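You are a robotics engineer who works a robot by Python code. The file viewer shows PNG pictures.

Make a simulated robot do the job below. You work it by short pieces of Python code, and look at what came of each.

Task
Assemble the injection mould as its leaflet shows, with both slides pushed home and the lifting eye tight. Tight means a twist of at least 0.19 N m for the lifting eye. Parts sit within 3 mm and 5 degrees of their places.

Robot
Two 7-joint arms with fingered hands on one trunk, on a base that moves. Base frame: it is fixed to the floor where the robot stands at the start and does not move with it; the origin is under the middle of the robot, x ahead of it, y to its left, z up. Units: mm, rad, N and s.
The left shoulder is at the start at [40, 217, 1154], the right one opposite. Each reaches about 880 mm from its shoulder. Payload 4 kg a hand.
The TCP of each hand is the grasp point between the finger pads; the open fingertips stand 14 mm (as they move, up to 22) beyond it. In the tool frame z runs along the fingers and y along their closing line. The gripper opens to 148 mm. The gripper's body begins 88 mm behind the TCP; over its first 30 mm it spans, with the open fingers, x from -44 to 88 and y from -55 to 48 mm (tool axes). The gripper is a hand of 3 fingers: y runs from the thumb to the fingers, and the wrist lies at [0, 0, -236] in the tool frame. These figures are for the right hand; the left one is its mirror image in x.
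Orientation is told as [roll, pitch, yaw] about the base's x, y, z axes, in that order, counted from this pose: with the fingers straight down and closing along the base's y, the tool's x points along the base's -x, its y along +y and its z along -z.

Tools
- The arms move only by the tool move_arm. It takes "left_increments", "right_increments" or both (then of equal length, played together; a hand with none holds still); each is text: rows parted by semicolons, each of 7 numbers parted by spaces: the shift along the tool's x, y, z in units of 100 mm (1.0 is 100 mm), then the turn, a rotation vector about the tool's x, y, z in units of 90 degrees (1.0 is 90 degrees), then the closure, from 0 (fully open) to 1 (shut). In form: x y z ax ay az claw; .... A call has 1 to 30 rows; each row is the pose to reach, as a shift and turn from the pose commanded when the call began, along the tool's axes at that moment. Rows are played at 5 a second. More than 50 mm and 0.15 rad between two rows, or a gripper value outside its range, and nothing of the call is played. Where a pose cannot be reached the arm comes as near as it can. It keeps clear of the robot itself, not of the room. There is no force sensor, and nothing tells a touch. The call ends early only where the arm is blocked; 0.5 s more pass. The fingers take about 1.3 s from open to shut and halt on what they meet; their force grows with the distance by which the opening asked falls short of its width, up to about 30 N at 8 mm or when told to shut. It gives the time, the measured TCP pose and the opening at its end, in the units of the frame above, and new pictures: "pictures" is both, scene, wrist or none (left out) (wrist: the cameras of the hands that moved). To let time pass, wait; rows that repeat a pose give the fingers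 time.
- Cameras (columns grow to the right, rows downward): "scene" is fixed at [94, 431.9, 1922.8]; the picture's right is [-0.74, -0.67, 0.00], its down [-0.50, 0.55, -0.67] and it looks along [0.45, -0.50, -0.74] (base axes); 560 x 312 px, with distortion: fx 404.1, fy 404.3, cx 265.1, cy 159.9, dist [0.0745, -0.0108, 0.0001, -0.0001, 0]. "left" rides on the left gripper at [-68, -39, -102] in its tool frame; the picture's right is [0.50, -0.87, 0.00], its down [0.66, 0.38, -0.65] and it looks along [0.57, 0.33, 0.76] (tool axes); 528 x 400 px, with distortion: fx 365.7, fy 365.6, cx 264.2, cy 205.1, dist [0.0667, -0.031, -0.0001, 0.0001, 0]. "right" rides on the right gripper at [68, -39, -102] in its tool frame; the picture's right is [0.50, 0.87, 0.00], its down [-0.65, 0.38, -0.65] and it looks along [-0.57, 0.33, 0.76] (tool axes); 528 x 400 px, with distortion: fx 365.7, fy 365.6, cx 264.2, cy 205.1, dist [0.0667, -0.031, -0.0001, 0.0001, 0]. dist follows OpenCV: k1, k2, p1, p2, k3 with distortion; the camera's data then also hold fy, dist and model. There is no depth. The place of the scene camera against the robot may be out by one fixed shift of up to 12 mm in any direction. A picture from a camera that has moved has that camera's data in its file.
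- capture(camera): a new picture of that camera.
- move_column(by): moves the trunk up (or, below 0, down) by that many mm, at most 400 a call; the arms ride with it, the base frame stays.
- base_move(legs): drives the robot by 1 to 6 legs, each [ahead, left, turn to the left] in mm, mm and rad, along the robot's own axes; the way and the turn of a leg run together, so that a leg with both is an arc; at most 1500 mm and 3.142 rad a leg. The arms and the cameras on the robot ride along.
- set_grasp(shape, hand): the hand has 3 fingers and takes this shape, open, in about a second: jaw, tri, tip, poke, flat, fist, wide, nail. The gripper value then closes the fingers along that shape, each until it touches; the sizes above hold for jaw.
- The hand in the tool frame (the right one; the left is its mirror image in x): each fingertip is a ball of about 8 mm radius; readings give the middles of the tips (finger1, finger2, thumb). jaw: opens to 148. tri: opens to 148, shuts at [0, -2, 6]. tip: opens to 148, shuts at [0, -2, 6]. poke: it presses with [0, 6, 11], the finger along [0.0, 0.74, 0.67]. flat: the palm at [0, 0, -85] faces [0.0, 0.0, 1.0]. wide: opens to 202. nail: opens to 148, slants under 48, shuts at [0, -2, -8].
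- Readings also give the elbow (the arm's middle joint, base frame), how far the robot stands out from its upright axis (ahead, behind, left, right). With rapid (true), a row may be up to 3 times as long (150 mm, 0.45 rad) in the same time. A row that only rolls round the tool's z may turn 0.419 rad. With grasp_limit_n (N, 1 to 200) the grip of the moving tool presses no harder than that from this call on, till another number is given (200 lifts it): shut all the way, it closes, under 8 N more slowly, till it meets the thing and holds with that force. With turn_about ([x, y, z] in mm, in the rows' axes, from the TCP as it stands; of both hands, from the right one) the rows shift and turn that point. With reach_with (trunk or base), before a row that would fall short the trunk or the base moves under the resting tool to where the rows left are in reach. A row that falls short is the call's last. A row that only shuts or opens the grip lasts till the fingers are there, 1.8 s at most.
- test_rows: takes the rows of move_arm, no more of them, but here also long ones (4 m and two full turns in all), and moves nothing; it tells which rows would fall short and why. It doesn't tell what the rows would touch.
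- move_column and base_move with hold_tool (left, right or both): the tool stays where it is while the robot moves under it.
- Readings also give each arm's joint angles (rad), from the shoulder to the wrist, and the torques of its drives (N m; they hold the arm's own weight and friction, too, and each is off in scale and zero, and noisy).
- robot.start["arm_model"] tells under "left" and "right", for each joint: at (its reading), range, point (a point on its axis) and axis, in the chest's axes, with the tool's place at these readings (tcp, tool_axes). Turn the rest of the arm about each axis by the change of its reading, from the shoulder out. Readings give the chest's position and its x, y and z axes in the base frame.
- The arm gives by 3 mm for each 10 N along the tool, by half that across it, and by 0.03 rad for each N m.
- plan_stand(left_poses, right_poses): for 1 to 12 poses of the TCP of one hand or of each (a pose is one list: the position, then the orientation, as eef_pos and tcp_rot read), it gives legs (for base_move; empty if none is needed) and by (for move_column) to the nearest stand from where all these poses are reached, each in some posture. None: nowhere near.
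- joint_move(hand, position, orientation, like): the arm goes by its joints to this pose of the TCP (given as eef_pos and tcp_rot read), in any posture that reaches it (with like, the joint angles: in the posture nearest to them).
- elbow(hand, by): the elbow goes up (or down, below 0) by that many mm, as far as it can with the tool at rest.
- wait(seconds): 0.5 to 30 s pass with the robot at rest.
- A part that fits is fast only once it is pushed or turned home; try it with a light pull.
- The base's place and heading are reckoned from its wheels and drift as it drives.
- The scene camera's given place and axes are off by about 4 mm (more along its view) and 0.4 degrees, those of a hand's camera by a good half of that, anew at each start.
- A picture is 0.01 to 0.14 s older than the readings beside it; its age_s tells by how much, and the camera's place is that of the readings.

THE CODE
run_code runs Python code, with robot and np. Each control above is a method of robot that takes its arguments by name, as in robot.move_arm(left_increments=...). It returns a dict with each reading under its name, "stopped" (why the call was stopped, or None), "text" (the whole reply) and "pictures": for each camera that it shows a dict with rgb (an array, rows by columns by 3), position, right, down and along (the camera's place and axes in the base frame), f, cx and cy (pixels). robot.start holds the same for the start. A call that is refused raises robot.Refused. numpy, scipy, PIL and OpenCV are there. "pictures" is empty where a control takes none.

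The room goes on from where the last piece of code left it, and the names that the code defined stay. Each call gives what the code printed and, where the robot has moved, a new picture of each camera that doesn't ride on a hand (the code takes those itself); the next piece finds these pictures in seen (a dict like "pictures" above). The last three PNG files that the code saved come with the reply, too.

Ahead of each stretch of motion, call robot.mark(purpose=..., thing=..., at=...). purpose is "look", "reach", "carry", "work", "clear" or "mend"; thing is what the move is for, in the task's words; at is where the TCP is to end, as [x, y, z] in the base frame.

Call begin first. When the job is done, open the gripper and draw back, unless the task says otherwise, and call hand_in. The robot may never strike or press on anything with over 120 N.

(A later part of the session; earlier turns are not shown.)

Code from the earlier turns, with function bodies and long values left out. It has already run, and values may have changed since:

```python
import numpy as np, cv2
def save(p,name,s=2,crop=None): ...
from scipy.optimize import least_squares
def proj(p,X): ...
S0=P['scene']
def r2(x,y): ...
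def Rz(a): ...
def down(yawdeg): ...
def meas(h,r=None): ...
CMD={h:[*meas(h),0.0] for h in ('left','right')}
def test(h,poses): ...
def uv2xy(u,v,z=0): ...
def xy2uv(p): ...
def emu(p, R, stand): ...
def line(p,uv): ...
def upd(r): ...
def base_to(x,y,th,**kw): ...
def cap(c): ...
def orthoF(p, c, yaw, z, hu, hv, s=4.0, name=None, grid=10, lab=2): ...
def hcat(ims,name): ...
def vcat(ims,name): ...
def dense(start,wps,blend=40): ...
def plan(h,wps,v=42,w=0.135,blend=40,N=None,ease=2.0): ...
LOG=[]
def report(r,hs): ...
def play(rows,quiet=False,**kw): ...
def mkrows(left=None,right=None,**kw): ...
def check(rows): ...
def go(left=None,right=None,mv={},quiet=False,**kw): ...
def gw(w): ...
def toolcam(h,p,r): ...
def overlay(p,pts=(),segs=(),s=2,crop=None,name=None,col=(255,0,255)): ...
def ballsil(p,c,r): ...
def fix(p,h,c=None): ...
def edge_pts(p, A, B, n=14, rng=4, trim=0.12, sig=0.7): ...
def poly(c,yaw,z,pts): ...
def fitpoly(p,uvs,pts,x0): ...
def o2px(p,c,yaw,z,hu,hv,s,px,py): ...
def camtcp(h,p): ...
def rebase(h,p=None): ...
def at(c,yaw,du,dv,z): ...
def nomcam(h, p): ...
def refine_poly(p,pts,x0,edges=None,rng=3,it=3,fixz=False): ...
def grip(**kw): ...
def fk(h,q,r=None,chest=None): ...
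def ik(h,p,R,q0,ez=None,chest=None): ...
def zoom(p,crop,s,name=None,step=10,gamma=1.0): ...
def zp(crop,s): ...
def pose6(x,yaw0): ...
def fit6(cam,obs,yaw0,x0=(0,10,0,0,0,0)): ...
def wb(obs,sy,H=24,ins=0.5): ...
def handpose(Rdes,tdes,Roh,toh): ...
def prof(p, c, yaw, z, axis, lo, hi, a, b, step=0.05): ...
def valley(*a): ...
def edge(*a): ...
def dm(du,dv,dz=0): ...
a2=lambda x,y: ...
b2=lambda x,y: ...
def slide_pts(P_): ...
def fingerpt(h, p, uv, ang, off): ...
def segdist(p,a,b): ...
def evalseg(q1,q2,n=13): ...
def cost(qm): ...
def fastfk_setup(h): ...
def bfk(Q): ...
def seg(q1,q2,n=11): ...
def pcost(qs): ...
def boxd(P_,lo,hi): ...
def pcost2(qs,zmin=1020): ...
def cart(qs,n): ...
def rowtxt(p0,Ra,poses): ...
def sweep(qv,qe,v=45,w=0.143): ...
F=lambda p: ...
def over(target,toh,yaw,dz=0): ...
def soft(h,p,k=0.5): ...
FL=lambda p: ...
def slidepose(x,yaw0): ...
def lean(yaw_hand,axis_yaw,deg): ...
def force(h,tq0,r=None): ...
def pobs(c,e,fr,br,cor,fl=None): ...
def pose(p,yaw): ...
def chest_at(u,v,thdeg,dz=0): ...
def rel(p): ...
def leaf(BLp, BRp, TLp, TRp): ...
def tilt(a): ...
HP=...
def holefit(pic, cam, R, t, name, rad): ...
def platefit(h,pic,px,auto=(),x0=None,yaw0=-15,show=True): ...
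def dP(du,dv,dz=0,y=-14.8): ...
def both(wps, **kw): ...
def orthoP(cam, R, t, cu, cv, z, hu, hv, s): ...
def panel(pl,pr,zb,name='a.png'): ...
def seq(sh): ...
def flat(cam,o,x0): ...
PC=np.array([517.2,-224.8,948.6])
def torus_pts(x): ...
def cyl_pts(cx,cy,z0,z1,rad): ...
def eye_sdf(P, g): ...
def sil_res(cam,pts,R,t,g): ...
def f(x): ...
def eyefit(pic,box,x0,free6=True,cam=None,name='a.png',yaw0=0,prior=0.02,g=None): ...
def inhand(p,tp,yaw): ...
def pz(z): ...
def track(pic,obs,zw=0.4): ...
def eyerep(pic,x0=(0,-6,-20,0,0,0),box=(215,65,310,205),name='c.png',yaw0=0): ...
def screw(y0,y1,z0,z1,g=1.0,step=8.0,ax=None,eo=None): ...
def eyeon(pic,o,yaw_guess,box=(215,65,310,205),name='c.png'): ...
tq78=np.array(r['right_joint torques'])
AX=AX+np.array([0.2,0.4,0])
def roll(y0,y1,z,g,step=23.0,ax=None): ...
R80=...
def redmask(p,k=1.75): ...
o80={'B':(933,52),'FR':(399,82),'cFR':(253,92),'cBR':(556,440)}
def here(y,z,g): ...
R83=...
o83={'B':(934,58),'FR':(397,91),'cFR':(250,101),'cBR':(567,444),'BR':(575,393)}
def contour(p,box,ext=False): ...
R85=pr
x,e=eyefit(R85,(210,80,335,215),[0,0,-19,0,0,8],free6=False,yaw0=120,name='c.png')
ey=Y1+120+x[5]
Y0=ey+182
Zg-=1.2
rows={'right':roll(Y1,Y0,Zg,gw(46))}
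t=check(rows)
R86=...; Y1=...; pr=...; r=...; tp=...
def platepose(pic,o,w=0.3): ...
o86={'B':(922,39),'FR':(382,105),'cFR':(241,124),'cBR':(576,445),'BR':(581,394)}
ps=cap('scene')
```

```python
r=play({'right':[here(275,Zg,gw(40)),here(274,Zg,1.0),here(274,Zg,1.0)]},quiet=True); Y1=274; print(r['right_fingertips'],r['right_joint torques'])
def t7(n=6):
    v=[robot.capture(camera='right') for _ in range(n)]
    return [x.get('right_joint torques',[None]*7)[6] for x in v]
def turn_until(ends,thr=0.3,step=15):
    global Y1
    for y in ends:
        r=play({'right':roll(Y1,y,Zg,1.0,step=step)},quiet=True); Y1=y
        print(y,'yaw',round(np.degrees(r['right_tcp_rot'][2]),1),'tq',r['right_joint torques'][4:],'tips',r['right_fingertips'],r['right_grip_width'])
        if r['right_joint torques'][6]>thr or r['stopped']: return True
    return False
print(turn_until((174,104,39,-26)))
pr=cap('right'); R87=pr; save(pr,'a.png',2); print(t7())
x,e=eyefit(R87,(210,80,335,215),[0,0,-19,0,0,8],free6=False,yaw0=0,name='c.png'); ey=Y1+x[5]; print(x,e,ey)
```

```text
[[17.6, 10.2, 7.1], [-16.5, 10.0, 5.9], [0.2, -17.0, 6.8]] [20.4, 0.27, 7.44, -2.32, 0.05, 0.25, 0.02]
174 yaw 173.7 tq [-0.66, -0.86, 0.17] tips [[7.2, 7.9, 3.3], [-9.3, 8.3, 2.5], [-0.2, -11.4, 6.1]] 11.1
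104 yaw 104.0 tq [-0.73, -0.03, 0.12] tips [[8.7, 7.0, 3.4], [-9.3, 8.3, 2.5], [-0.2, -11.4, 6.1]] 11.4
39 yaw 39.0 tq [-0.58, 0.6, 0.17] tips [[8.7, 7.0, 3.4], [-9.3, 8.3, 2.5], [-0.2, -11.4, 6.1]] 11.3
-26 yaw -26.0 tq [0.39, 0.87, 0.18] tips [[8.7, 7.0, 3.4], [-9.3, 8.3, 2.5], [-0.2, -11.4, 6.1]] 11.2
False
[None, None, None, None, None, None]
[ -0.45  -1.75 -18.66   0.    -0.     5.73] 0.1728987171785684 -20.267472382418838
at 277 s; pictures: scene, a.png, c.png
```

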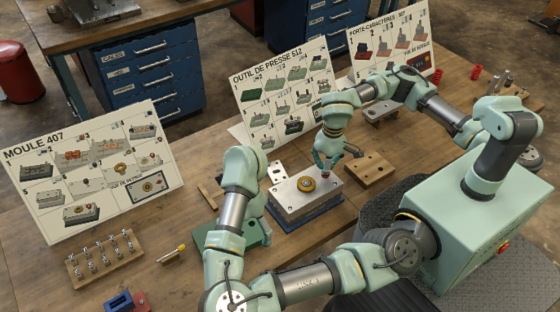

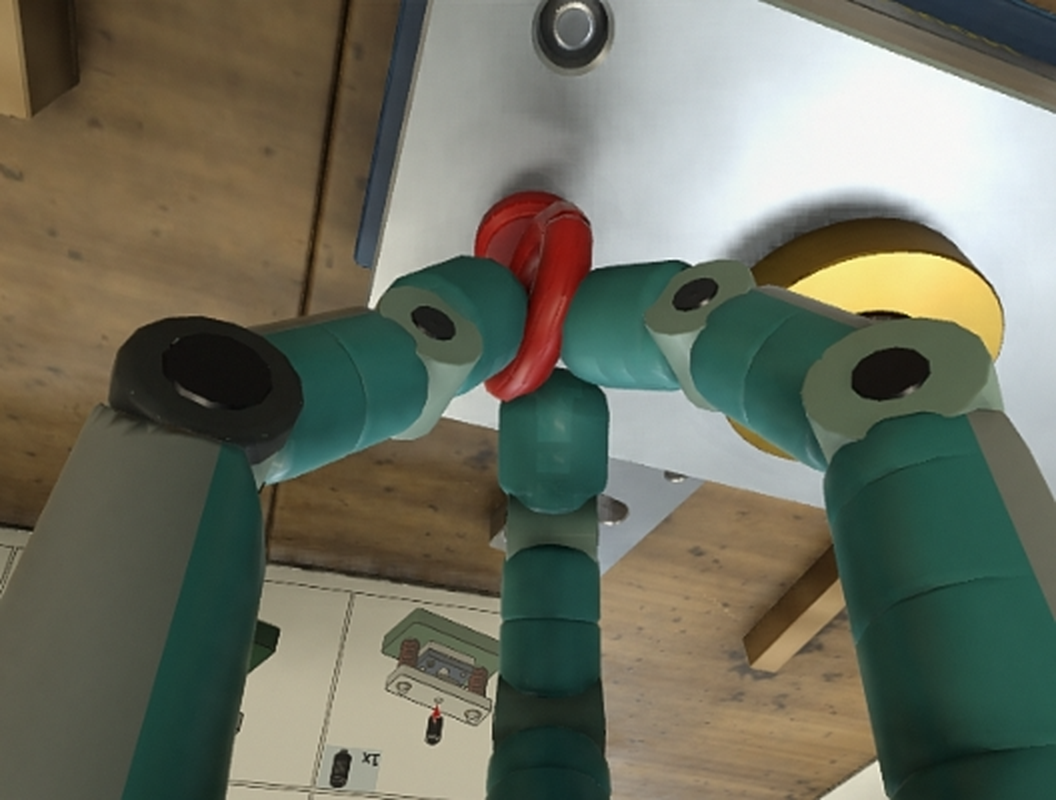

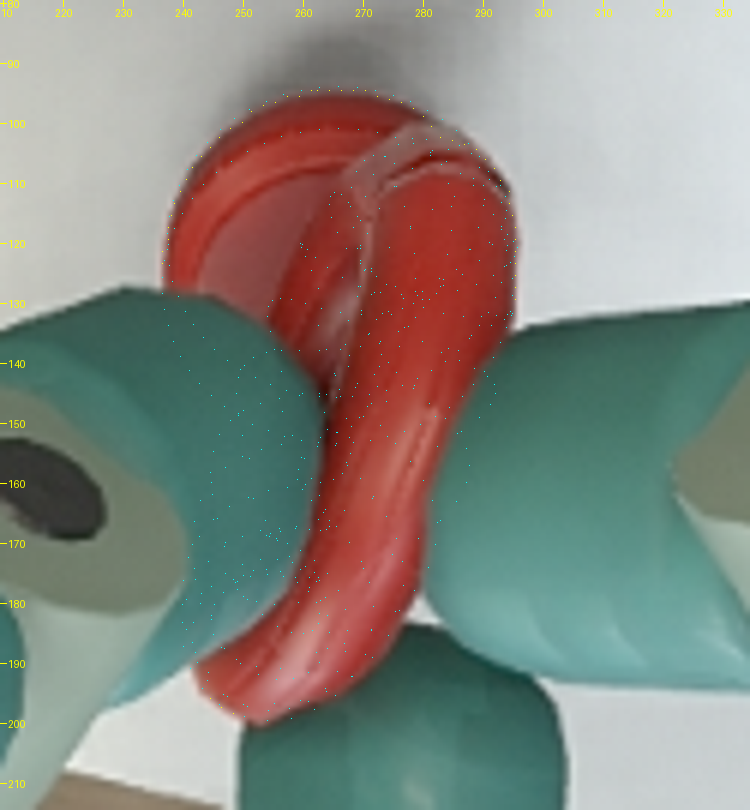

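```python
Y0=ey+300; Zg-=1.2
r=play({'right':[here(Y1,Zg,gw(46))]*2},quiet=True); print(r['right_fingertips'],r['right_joint torques'])
rows={'right':roll(Y1,Y0,Zg,gw(46))}; t=check(rows); print(t[:25])
if 'every row is in reach' in t:
    r=play(rows); Y1=Y0; tqf=np.array(r['right_joint torques'])
    pr=cap('right'); R88=pr; save(pr,'a.png',2); tp=camtcp('right',pr); print(tp)
```

```text
[[26.5, 15.1, 5.4], [-27.2, 15.5, 4.7], [-0.3, -28.1, 6.2]] [20.83, -1.19, 7.86, -0.88, -0.19, -0.01, 0.14]
every row is in reach
rig
right pos [ 497.8 -299.8  992. ] rpy [  0.23  -0.06 -80.27] err [-0.97  0.67  1.2 ] [-0.02 -0.24 -0.  ] w 45.6
   tips [[27.0, 16.4, 6.2], [-27.4, 14.8, 5.2], [0.6, -30.8, 6.4]] q [1.96, 0.061, -1.765, 1.784, -1.698, 1.593, -2.363] tq [20.82, -0.42, 7.25, -2.81, -0.09, 0.06, 0.06]
t 281.3 stopped None
[ 499.68 -298.81  990.13]
at 281 s; pictures: scene, a.png
```

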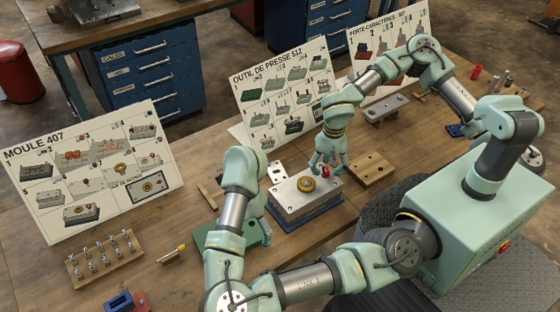

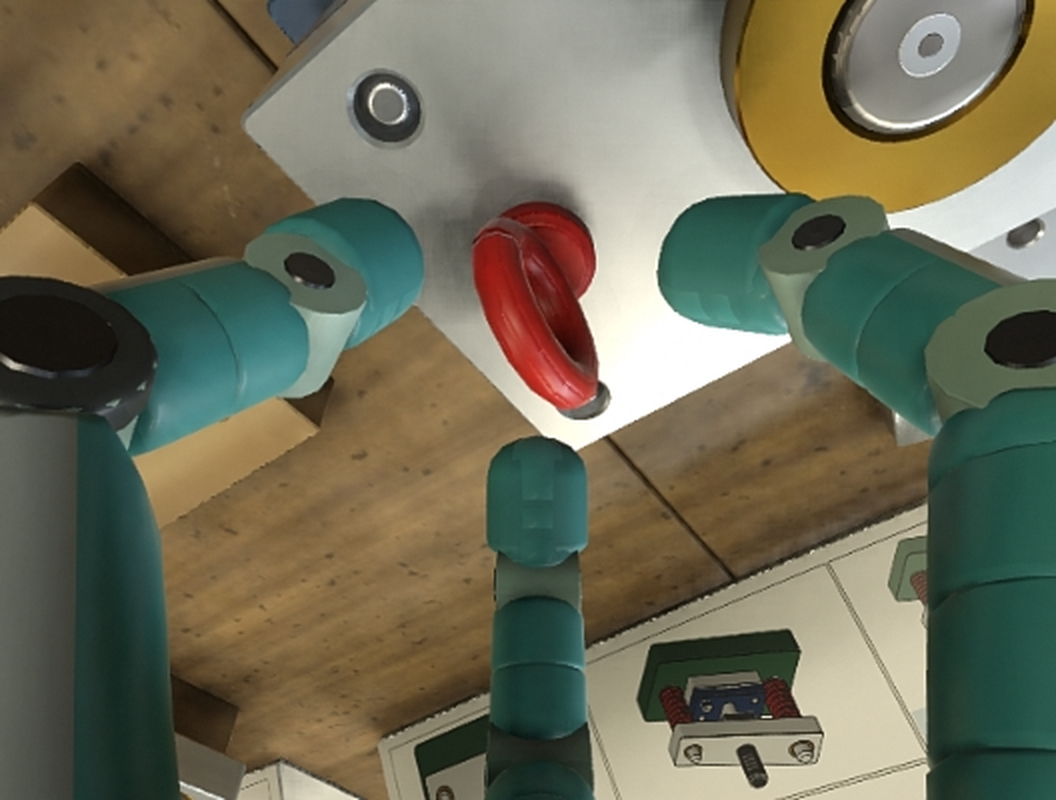

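```python
o88={'B':(931,45),'FR':(387,108),'cFR':(243,125),'BR':(585,400)}
o86.pop('cBR'); eyeon(R86,o86,99,box=(220,85,320,215))
dh,xe=eyeon(R88,o88,-20,box=(220,85,320,215))
eo=3.5*np.array([np.cos(np.radians(150)),np.sin(np.radians(150)),0])
Y1=float(xe[1]+300)
def off(y,g): 
    p=AX-Rz(np.radians(y))@eo; p[2]=Zg; return (p,down(y),g)
r=play({'right':[off(Y1,gw(40))]+[off(Y1,1.0)]*5},grasp_limit_n=30)
pr=cap('right'); R89=pr; save(pr,'a.png',2); print(force('right',tqf))
```

```text
plate [ 517.9 -226.8  949.3  -14.3] 1.09 hole-TCP [ -0.7  -1.  -43.1] | gap, yaw [ 1.8 92.9] 0.29 | free [ 1.5 92.8 -0.1 -0.4] 0.14
plate [ 518.5 -227.3  948.7  -14.1] 1.19 hole-TCP [  0.8  -0.3 -41.5] | gap, yaw [  0.7 -18.7] 0.42 | free [  0.1 -18.9  -0.2  -0.5] 0.2
right pos [ 495.8 -301.6  989.5] rpy [ -0.06  -0.11 -78.72] err [-1.85  2.19 -1.3 ] [-0.12  0.03 -0.07] w 8.4
   tips [[11.9, 7.7, 5.8], [-5.8, 0.4, 1.7], [-0.2, -8.7, 4.6]] q [1.96, 0.072, -1.766, 1.792, -1.695, 1.593, -2.393] tq [22.2, 0.91, 8.42, -4.02, -0.68, -0.38, 0.14]
t 284.4 stopped None
[2.73 0.61 3.59]
at 284 s; pictures: scene, c.png, a.png
```

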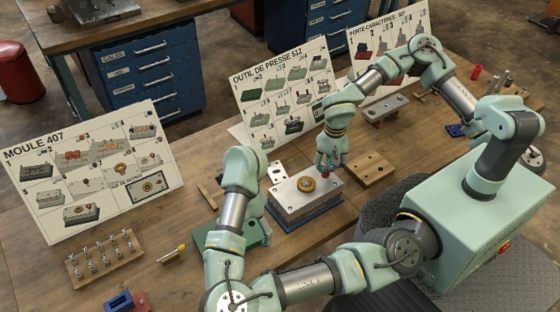

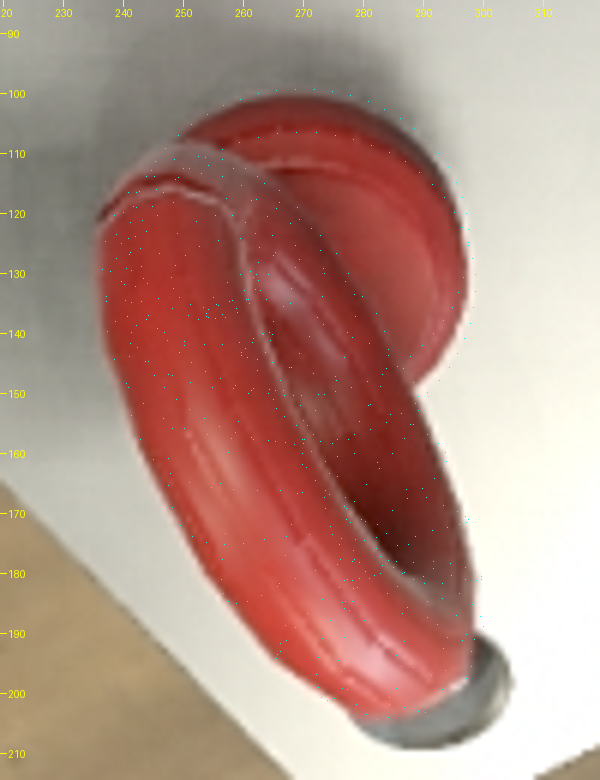

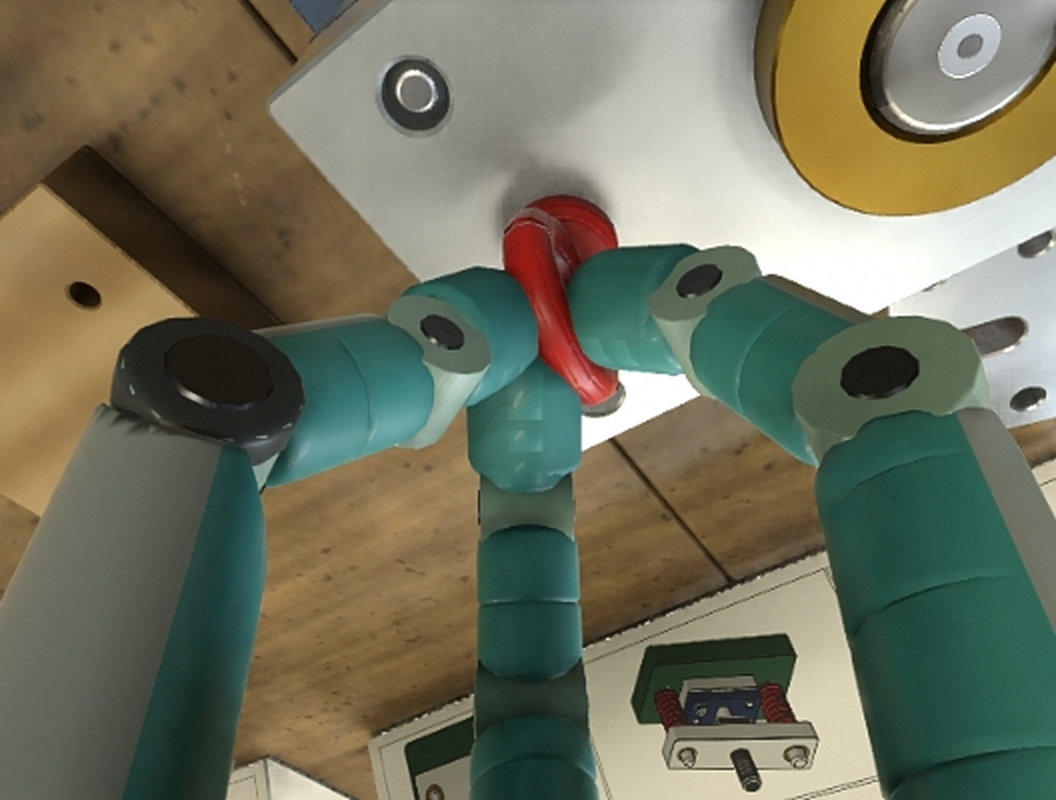

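```python
def turn2(ends,thr=0.27,step=8):
    global Y1
    for y in ends:
        r=play({'right':screw(Y1,y,Zg,Zg,step=step,eo=eo)},quiet=True); Y1=y
        print(round(y),'yaw',round(np.degrees(r['right_tcp_rot'][2]),1),'tq',r['right_joint torques'][4:],'tips',r['right_fingertips'],r['right_grip_width'])
        if r['right_joint torques'][6]>thr or r['stopped']: return True
    return False
print(turn2([Y1-45*k for k in (1,2,3)]))
pr=cap('right'); R90=pr; save(pr,'a.png',2)
x,e=eyefit(R90,(210,80,335,215),[-3,2,-19,0,0,8],free6=False,yaw0=60,name='c.png'); ey=Y1+60+x[5]; print(x,e,ey)
```

```text
236 yaw -123.6 tq [-0.82, 0.2, 0.21] tips [[11.7, 7.4, 6.4], [-5.1, -0.5, 1.8], [-0.2, -8.7, 4.6]] 8.5
191 yaw -168.4 tq [-0.72, 0.57, 0.11] tips [[12.1, 6.5, 6.3], [-5.2, -1.0, 0.6], [0.1, -9.0, 4.5]] 8.0
146 yaw 146.8 tq [-0.45, 0.62, 0.17] tips [[12.1, 6.5, 6.3], [-5.2, -1.0, 0.6], [0.1, -9.0, 4.5]] 8.4
False
[ -3.56   2.9  -17.5    0.     0.    -2.48] 0.15178834652500373 203.8678821877018
at 290 s; pictures: scene, a.png, c.png
```

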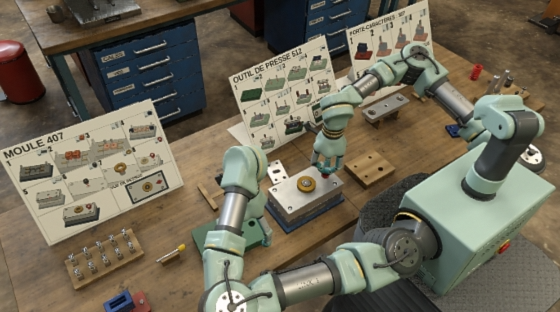

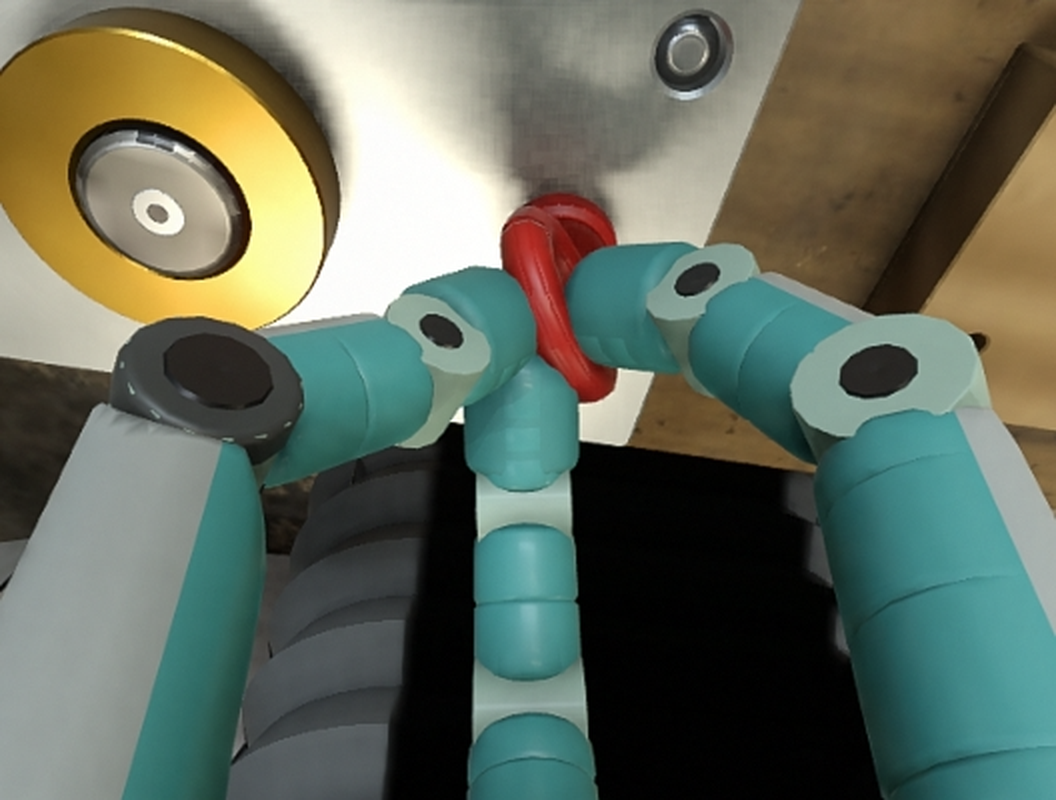

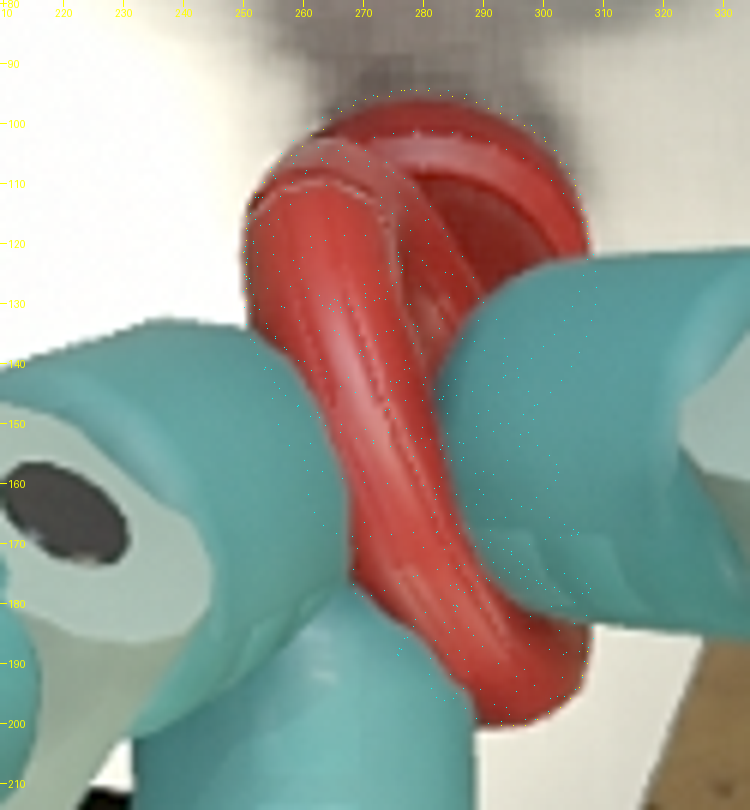

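```python
print(turn2([Y1-44*k for k in (1,2,3,4)]))
pr=cap('right'); R91=pr; save(pr,'a.png',2)
x,e=eyefit(R91,(210,80,335,215),[-3,2,-19,0,0,8],free6=False,yaw0=60,name='c.png'); ey=Y1+60+x[5]; print(x,e,ey)
```

```text
102 yaw 102.6 tq [-0.16, 0.84, 0.18] tips [[12.3, 5.8, 6.4], [-5.2, -1.0, 0.6], [0.1, -9.0, 4.5]] 8.4
58 yaw 58.7 tq [0.52, 1.28, 0.37] tips [[14.0, 6.0, 7.2], [-3.8, 0.9, 0.9], [-1.1, -8.9, 3.9]] 7.7
True
[ -5.49   3.28 -17.41  -0.    -0.    12.94] 0.18237518215603535 131.28501539790665
at 294 s; pictures: scene, a.png, c.png
```

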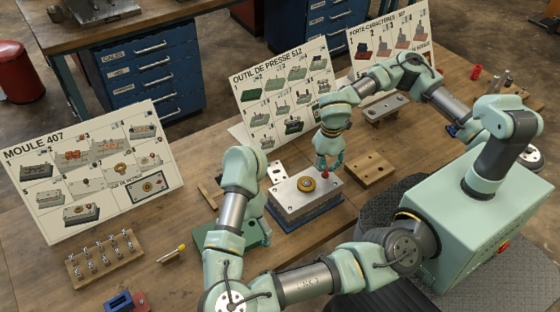

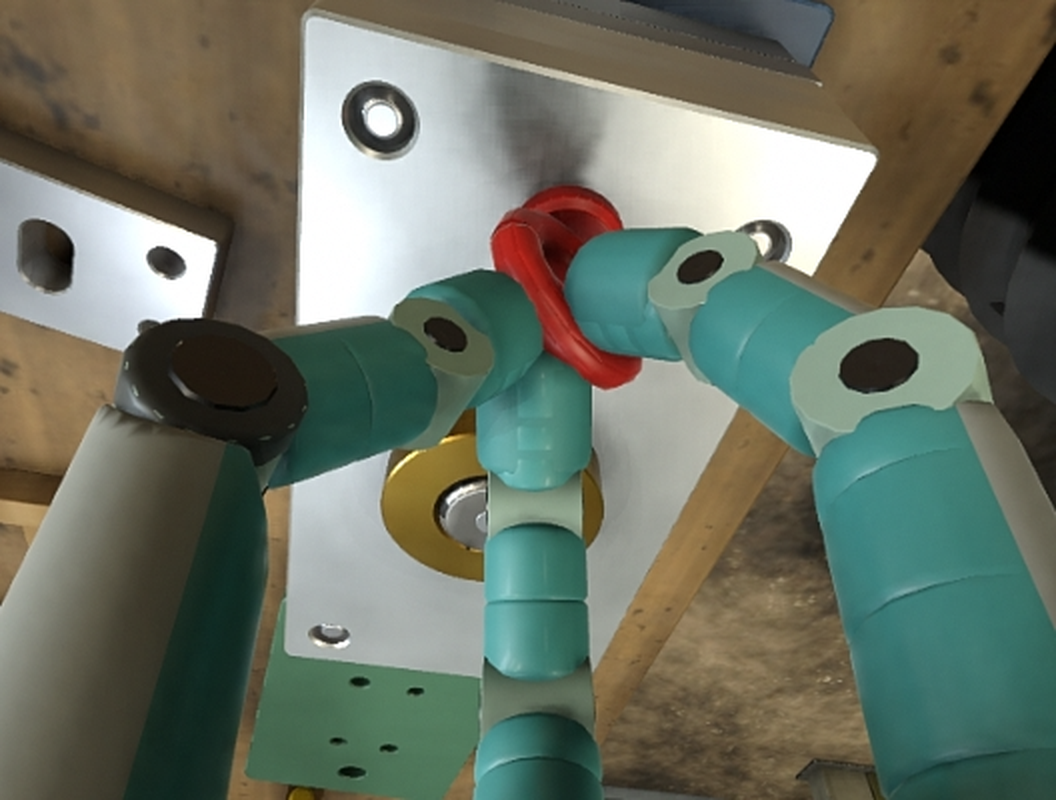

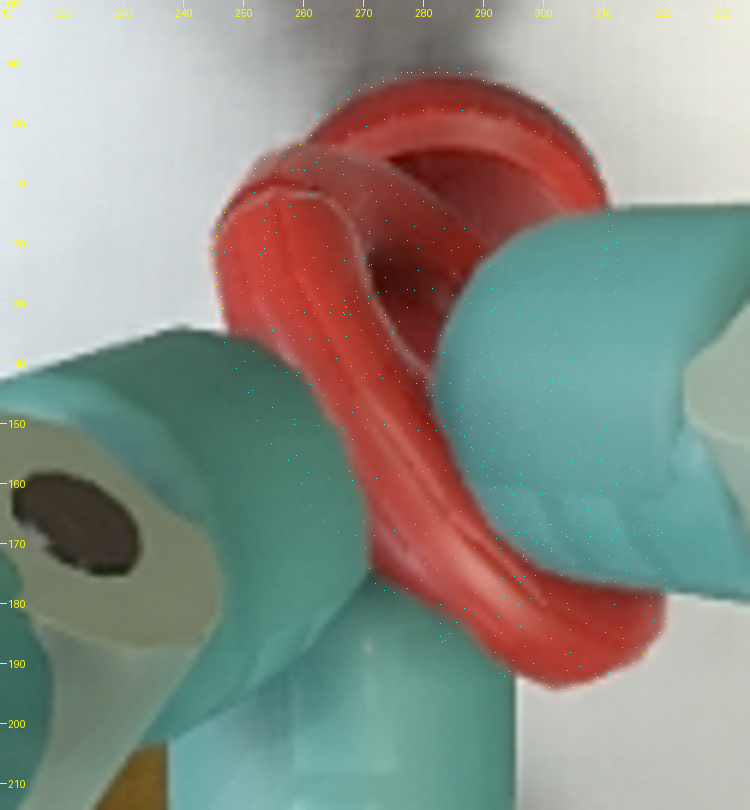

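```python
def eyeyaw(pic,o,guess,box=(210,80,335,215)):
    return eyeon(pic,o,guess,box=box)
o91={'BR':(380,120),'cBR':(303,14),'cFR':(879,152),'FL':(330,642)}
o91.pop('FL'); o91['BL']=(330,636)
eyeyaw(R91,o91,131)
turn2([Y1-12],step=4)
pr=cap('right'); R92=pr; save(pr,'a.png',2)
x,e=eyefit(R92,(210,80,335,215),[-5,3,-18,0,0,18],free6=False,yaw0=60,name='c.png'); ey=Y1+60+x[5]; print(x,e,ey); print(force('right',tqf))
```

```text
plate [ 517.  -226.1  948.8  -14.1] 0.6 hole-TCP [ -5.7  -3.2 -41. ] | gap, yaw [  0.4 131.9] 0.24 | free [ -0.2 131.6   0.1   0.4] 0.19
46 yaw 46.9 tq [0.99, 1.88, 0.44] tips [[15.0, 5.9, 7.4], [-2.7, 1.2, 0.9], [0.2, -6.9, 3.5]] 7.6
[ -7.     3.26 -17.15   0.    -0.    19.81] 0.1816164752804851 126.16014777289226
[-5.88 -6.42  5.75]
at 295 s; pictures: scene, a.png, c.png
```

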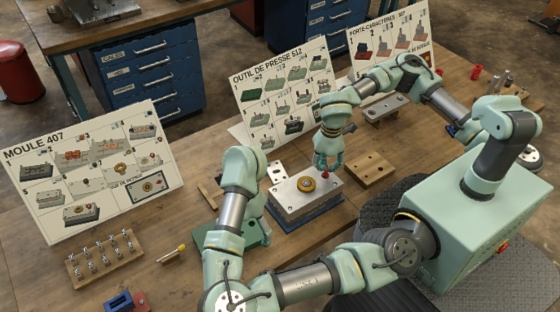

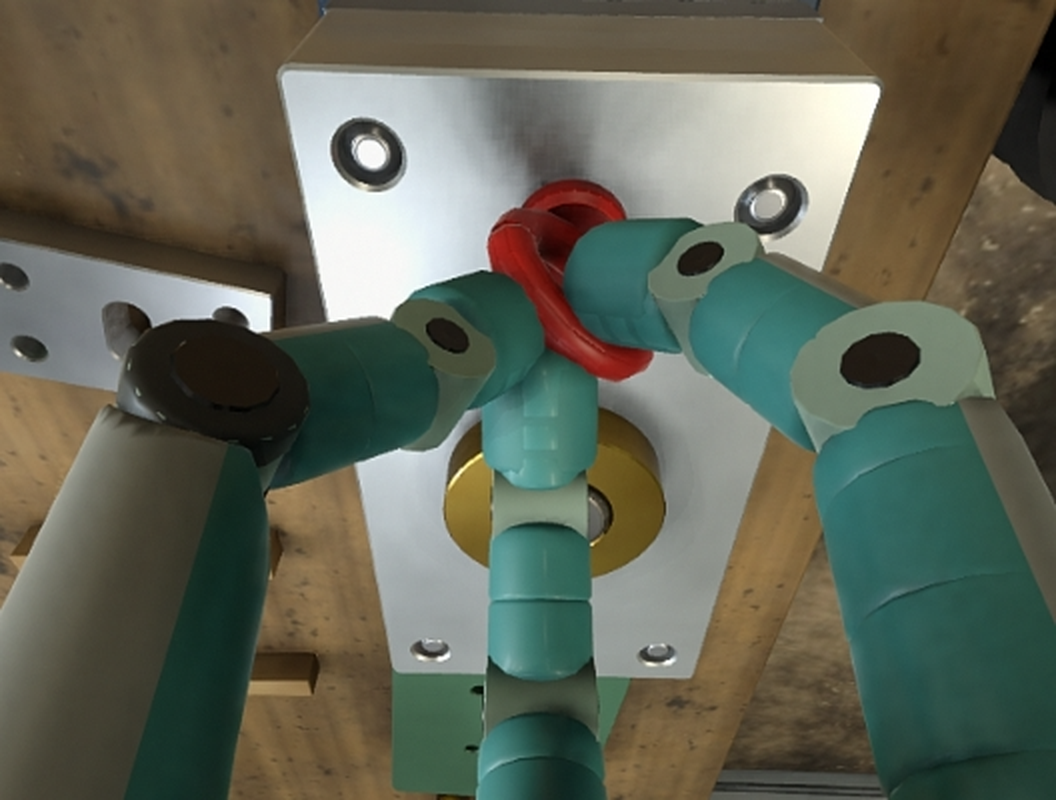

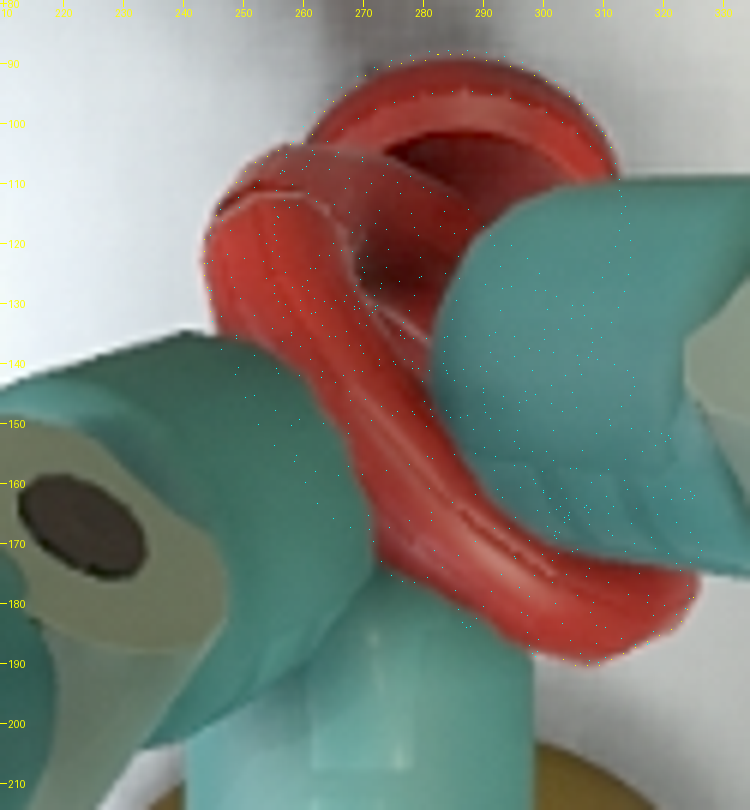

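```python
v=[]
for i in range(3):
    r=upd(robot.wait(seconds=0.5)); v.append(r['right_joint torques'])
v=np.array(v); print(v[:,4:],v[:,6].mean(),r['right_fingertips'])
free=[l['right_joint torques'][6] for l in LOG if l['right_grip_width']>35 and l['time_s']>175 and l['right_grip_width']>35]
print(np.round(free,2),np.mean(free),np.std(free))
pr=cap('right'); R93=pr
eyeon(R93,{'BR':(369,154),'cBR':(278,72),'cFR':(882,84),'FR':(771,206),'BL':(431,650),'FL':(657,655)},126,box=(210,80,335,215))
```

```text
[[1.1  1.94 0.42]
 [1.11 1.97 0.41]
 [1.11 1.97 0.41]] 0.41333333333333333 [[15.0, 5.9, 7.4], [-2.7, 1.2, 0.9], [0.2, -6.9, 3.5]]
[0.04 0.05 0.14 0.04 0.15 0.14 0.13 0.14 0.04 0.08 0.12 0.12 0.09 0.14 0.13 0.04 0.03 0.05 0.06 0.14 0.06] 0.09190476190476193 0.04349264279535406
plate [ 518.7 -225.   948.7  -14.2] 1.37 hole-TCP [ -7.   -2.7 -41.2] | gap, yaw [  0.1 127.4] 0.21 | free [ -0.1 126.7   0.2   0.1] 0.18
at 297 s; pictures: scene, c.png
```

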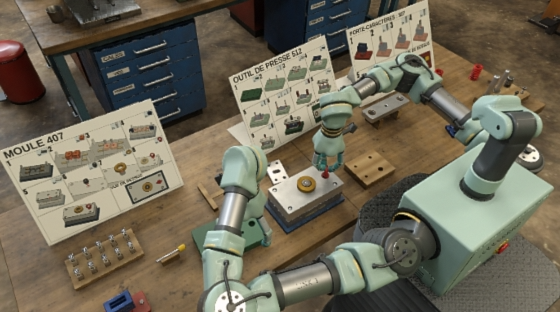

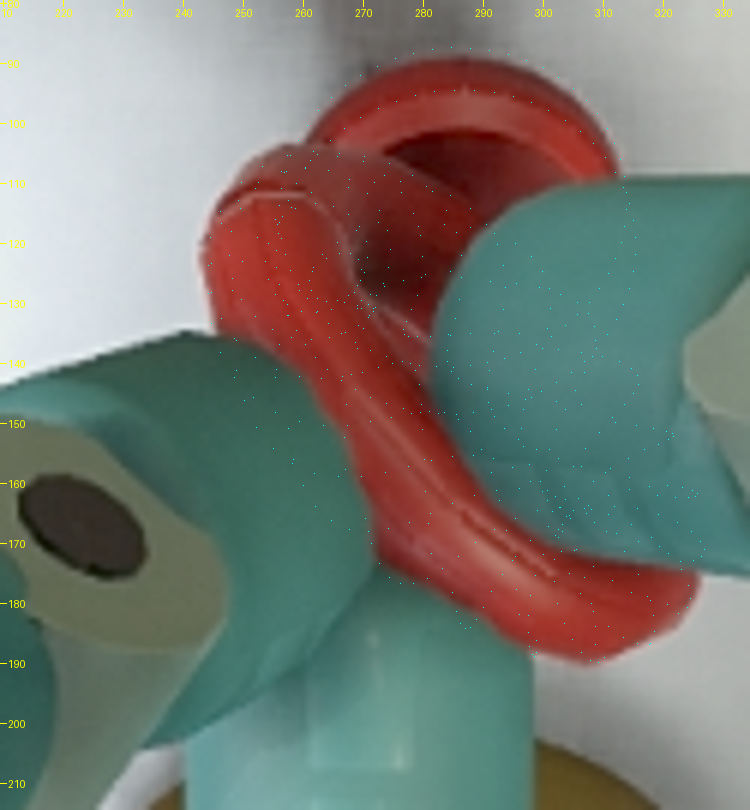

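```python
ref=np.array([20.7,-0.9,7.7,-1.4,-0.15,0.04,0.14]); print(force('right',ref))
rows=[]; sh=np.array([3.0,3.0,-1.0])
for a in (0.2,0.5,0.8,1.0):
    p,R_,g=off(Y1-10*a,1.0); rows.append((p+a*sh,R_,g))
r=play({'right':rows}); Y1-=10; print(force('right',ref))
pr=cap('right'); R94=pr; save(pr,'a.png',2)
x,e=eyefit(R94,(210,75,335,215),[-7,3,-18,0,0,22],free6=False,yaw0=60,name='c.png'); ey=Y1+60+x[5]; print(x,e,ey)
```

```text
[-6.28 -6.99  5.78]
right pos [ 509.2 -296.9  990.5] rpy [-0.4  -0.46 36.78] err [3.95 0.19 0.7 ] [-0.05 -0.61  0.44] w 7.8
   tips [[17.7, 3.2, 7.3], [-0.7, 3.2, 1.0], [0.2, -6.4, 3.8]] q [1.735, 0.068, -1.506, 1.752, -2.056, 1.969, 1.754] tq [21.4, -0.58, 8.09, -0.35, 0.71, 1.18, 0.37]
t 298.0 stopped None
[-4.21 -3.62  3.68]
[ -8.83   3.6  -17.01   0.01  -0.    29.76] 0.20038311746375218 126.11075133469242
at 298 s; pictures: scene, a.png, c.png
```

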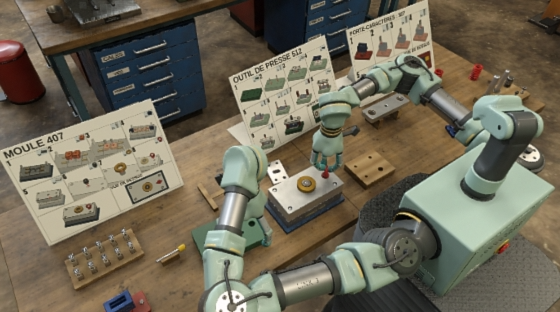

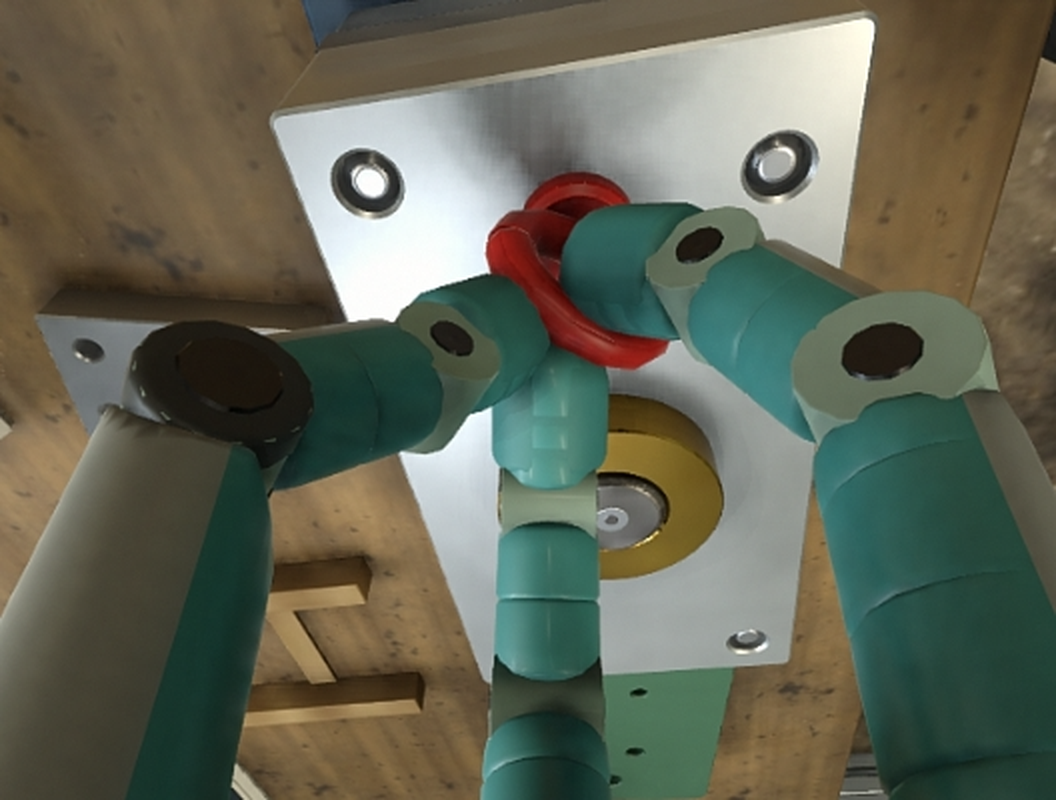

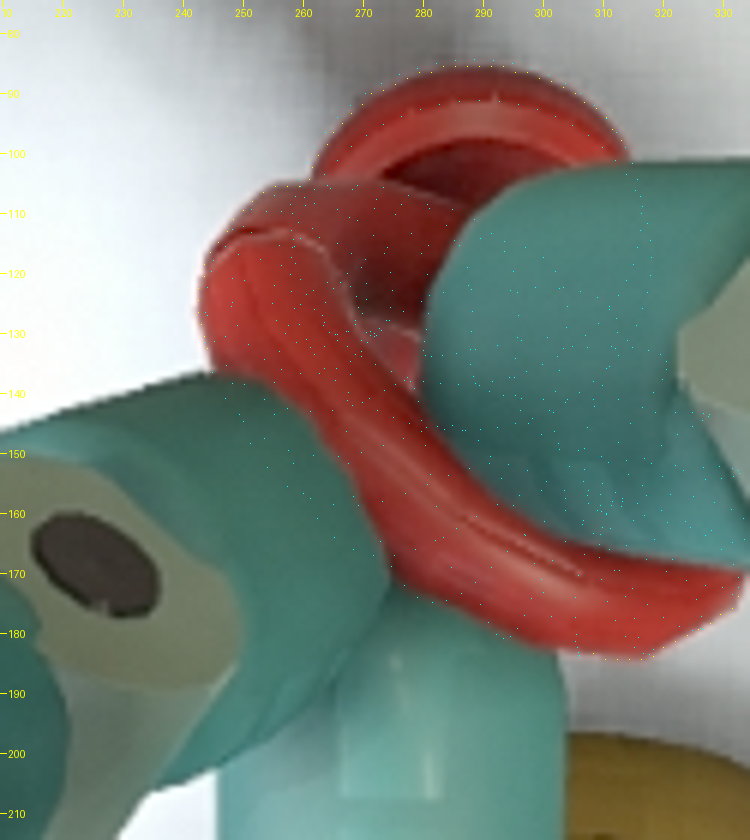

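```python
p_=CMD['right'][0].copy(); upE=np.array([AX[0]-8,AX[1]-45,1045.])
robot.mark(purpose='clear',thing='lifting eye',at=[float(x) for x in upE])
r=play({'right':[(p_,down(Y1),gw(56))]*3},quiet=True); print(r['right_fingertips'],r['right_joint torques'])
if min(np.hypot(t_[0],t_[1]) for t_ in r['right_fingertips'])>28:
    r=go(right=[(p_+[0,0,42],down(Y1),gw(70)),(upE,down(Y1+10),gw(110))],blend=14)
    pr=cap('right'); R95=pr; save(pr,'a.png',2); tp=camtcp('right',pr); print(tp)
    ps=cap('scene'); zoom(ps,(250,130,380,240),8,'b.png')
```

```text
[[32.1, 17.8, 6.1], [-31.2, 18.3, 6.4], [0.2, -36.4, 6.0]] [21.17, -0.67, 8.1, -1.35, -0.17, 0.05, 0.07]
right pos [ 490.3 -344.3 1043.9] rpy [-0.06 -0.17 46.47] err [-0.47  1.17 -1.1 ] [ 0.08 -0.16  0.12] w 107.3
   tips [[53.8, 31.7, 6.5], [-54.5, 31.1, 5.9], [0.4, -63.2, 5.6]] q [1.85, 0.201, -1.468, 1.838, -1.944, 2.021, 1.527] tq [20.69, -0.55, 7.65, -1.89, -0.11, 0.06, 0.04]
t 301.0 stopped None
[ 490.17 -344.14 1045.27]
at 301 s; pictures: scene, a.png, b.png
```

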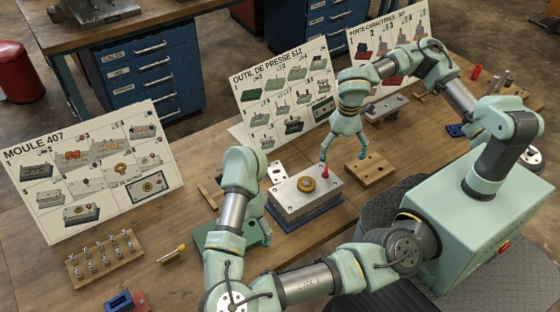

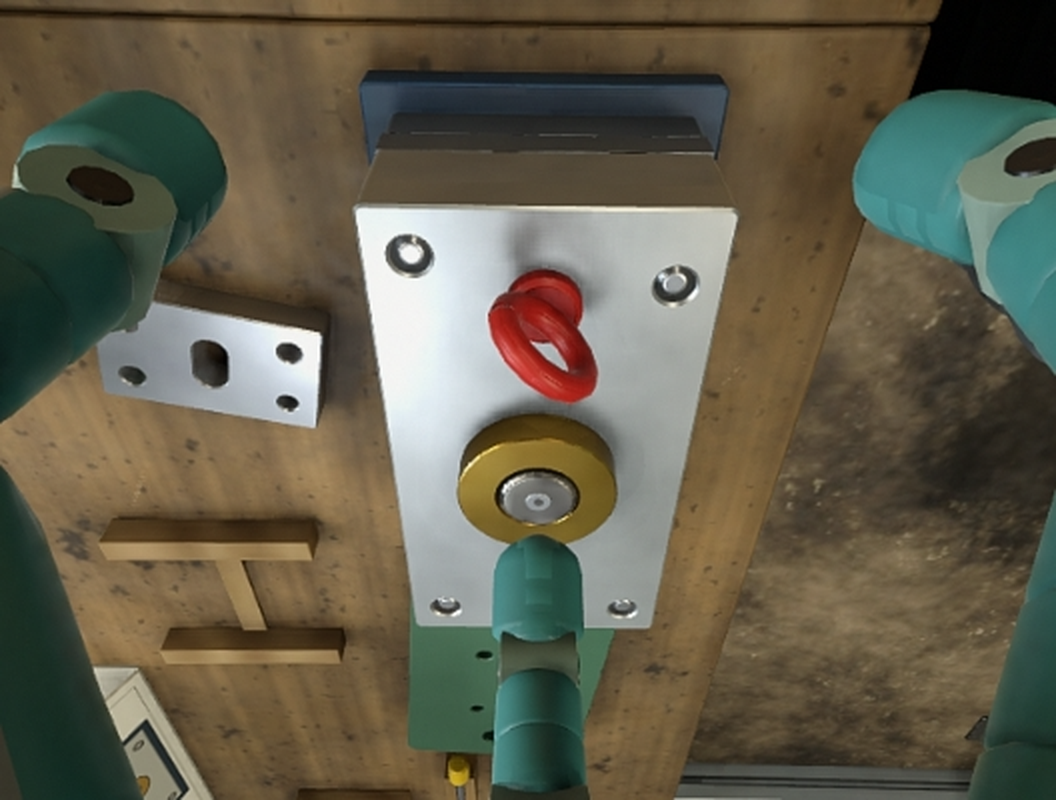

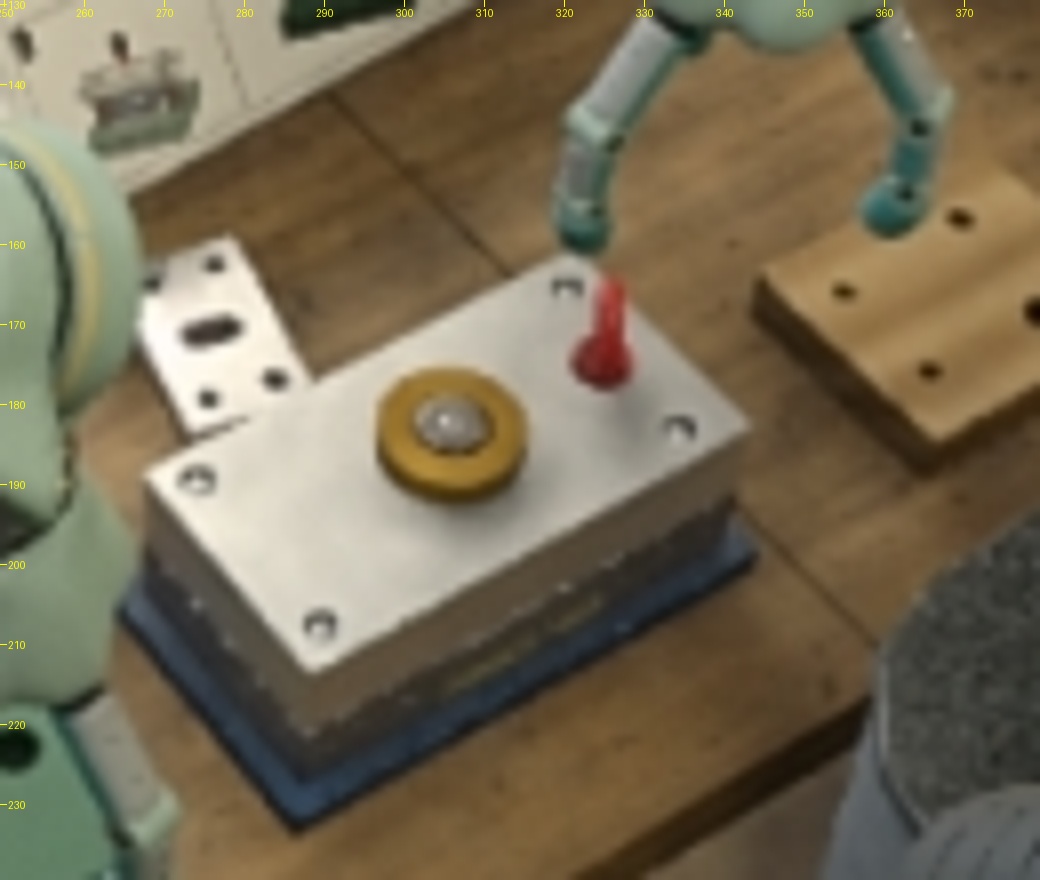

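```python
o95={'BR':(409,255),'cBR':(356,209),'cFR':(739,211),'FR':(675,286),'BL':(446,606),'FL':(622,608),'B':(538,502)}
print(eyeon(R95,o95,126,box=(232,125,310,212)))
ps=cap('scene'); vcat([zoom(S0,(0,0,560,312),2,step=50),zoom(ps,(0,0,560,312),2,step=50)],'a.png')
hcat([zoom(ps,(0,95,190,250),6,step=50),zoom(R95,(170,25,380,125),3,gamma=0.6,step=50)],'b.png')
```

```text
plate [ 517.2 -227.   949.6  -14.3] 0.8 hole-TCP [  8.8  45.4 -95.7] | gap, yaw [  0.4 126.4] 0.21 | free [  0.  126.5   0.2   0.2] 0.18
(array([  8.75,  45.41, -95.67]), array([  0.42, 126.36]))
at 301 s; pictures: c.png, a.png, b.png
```

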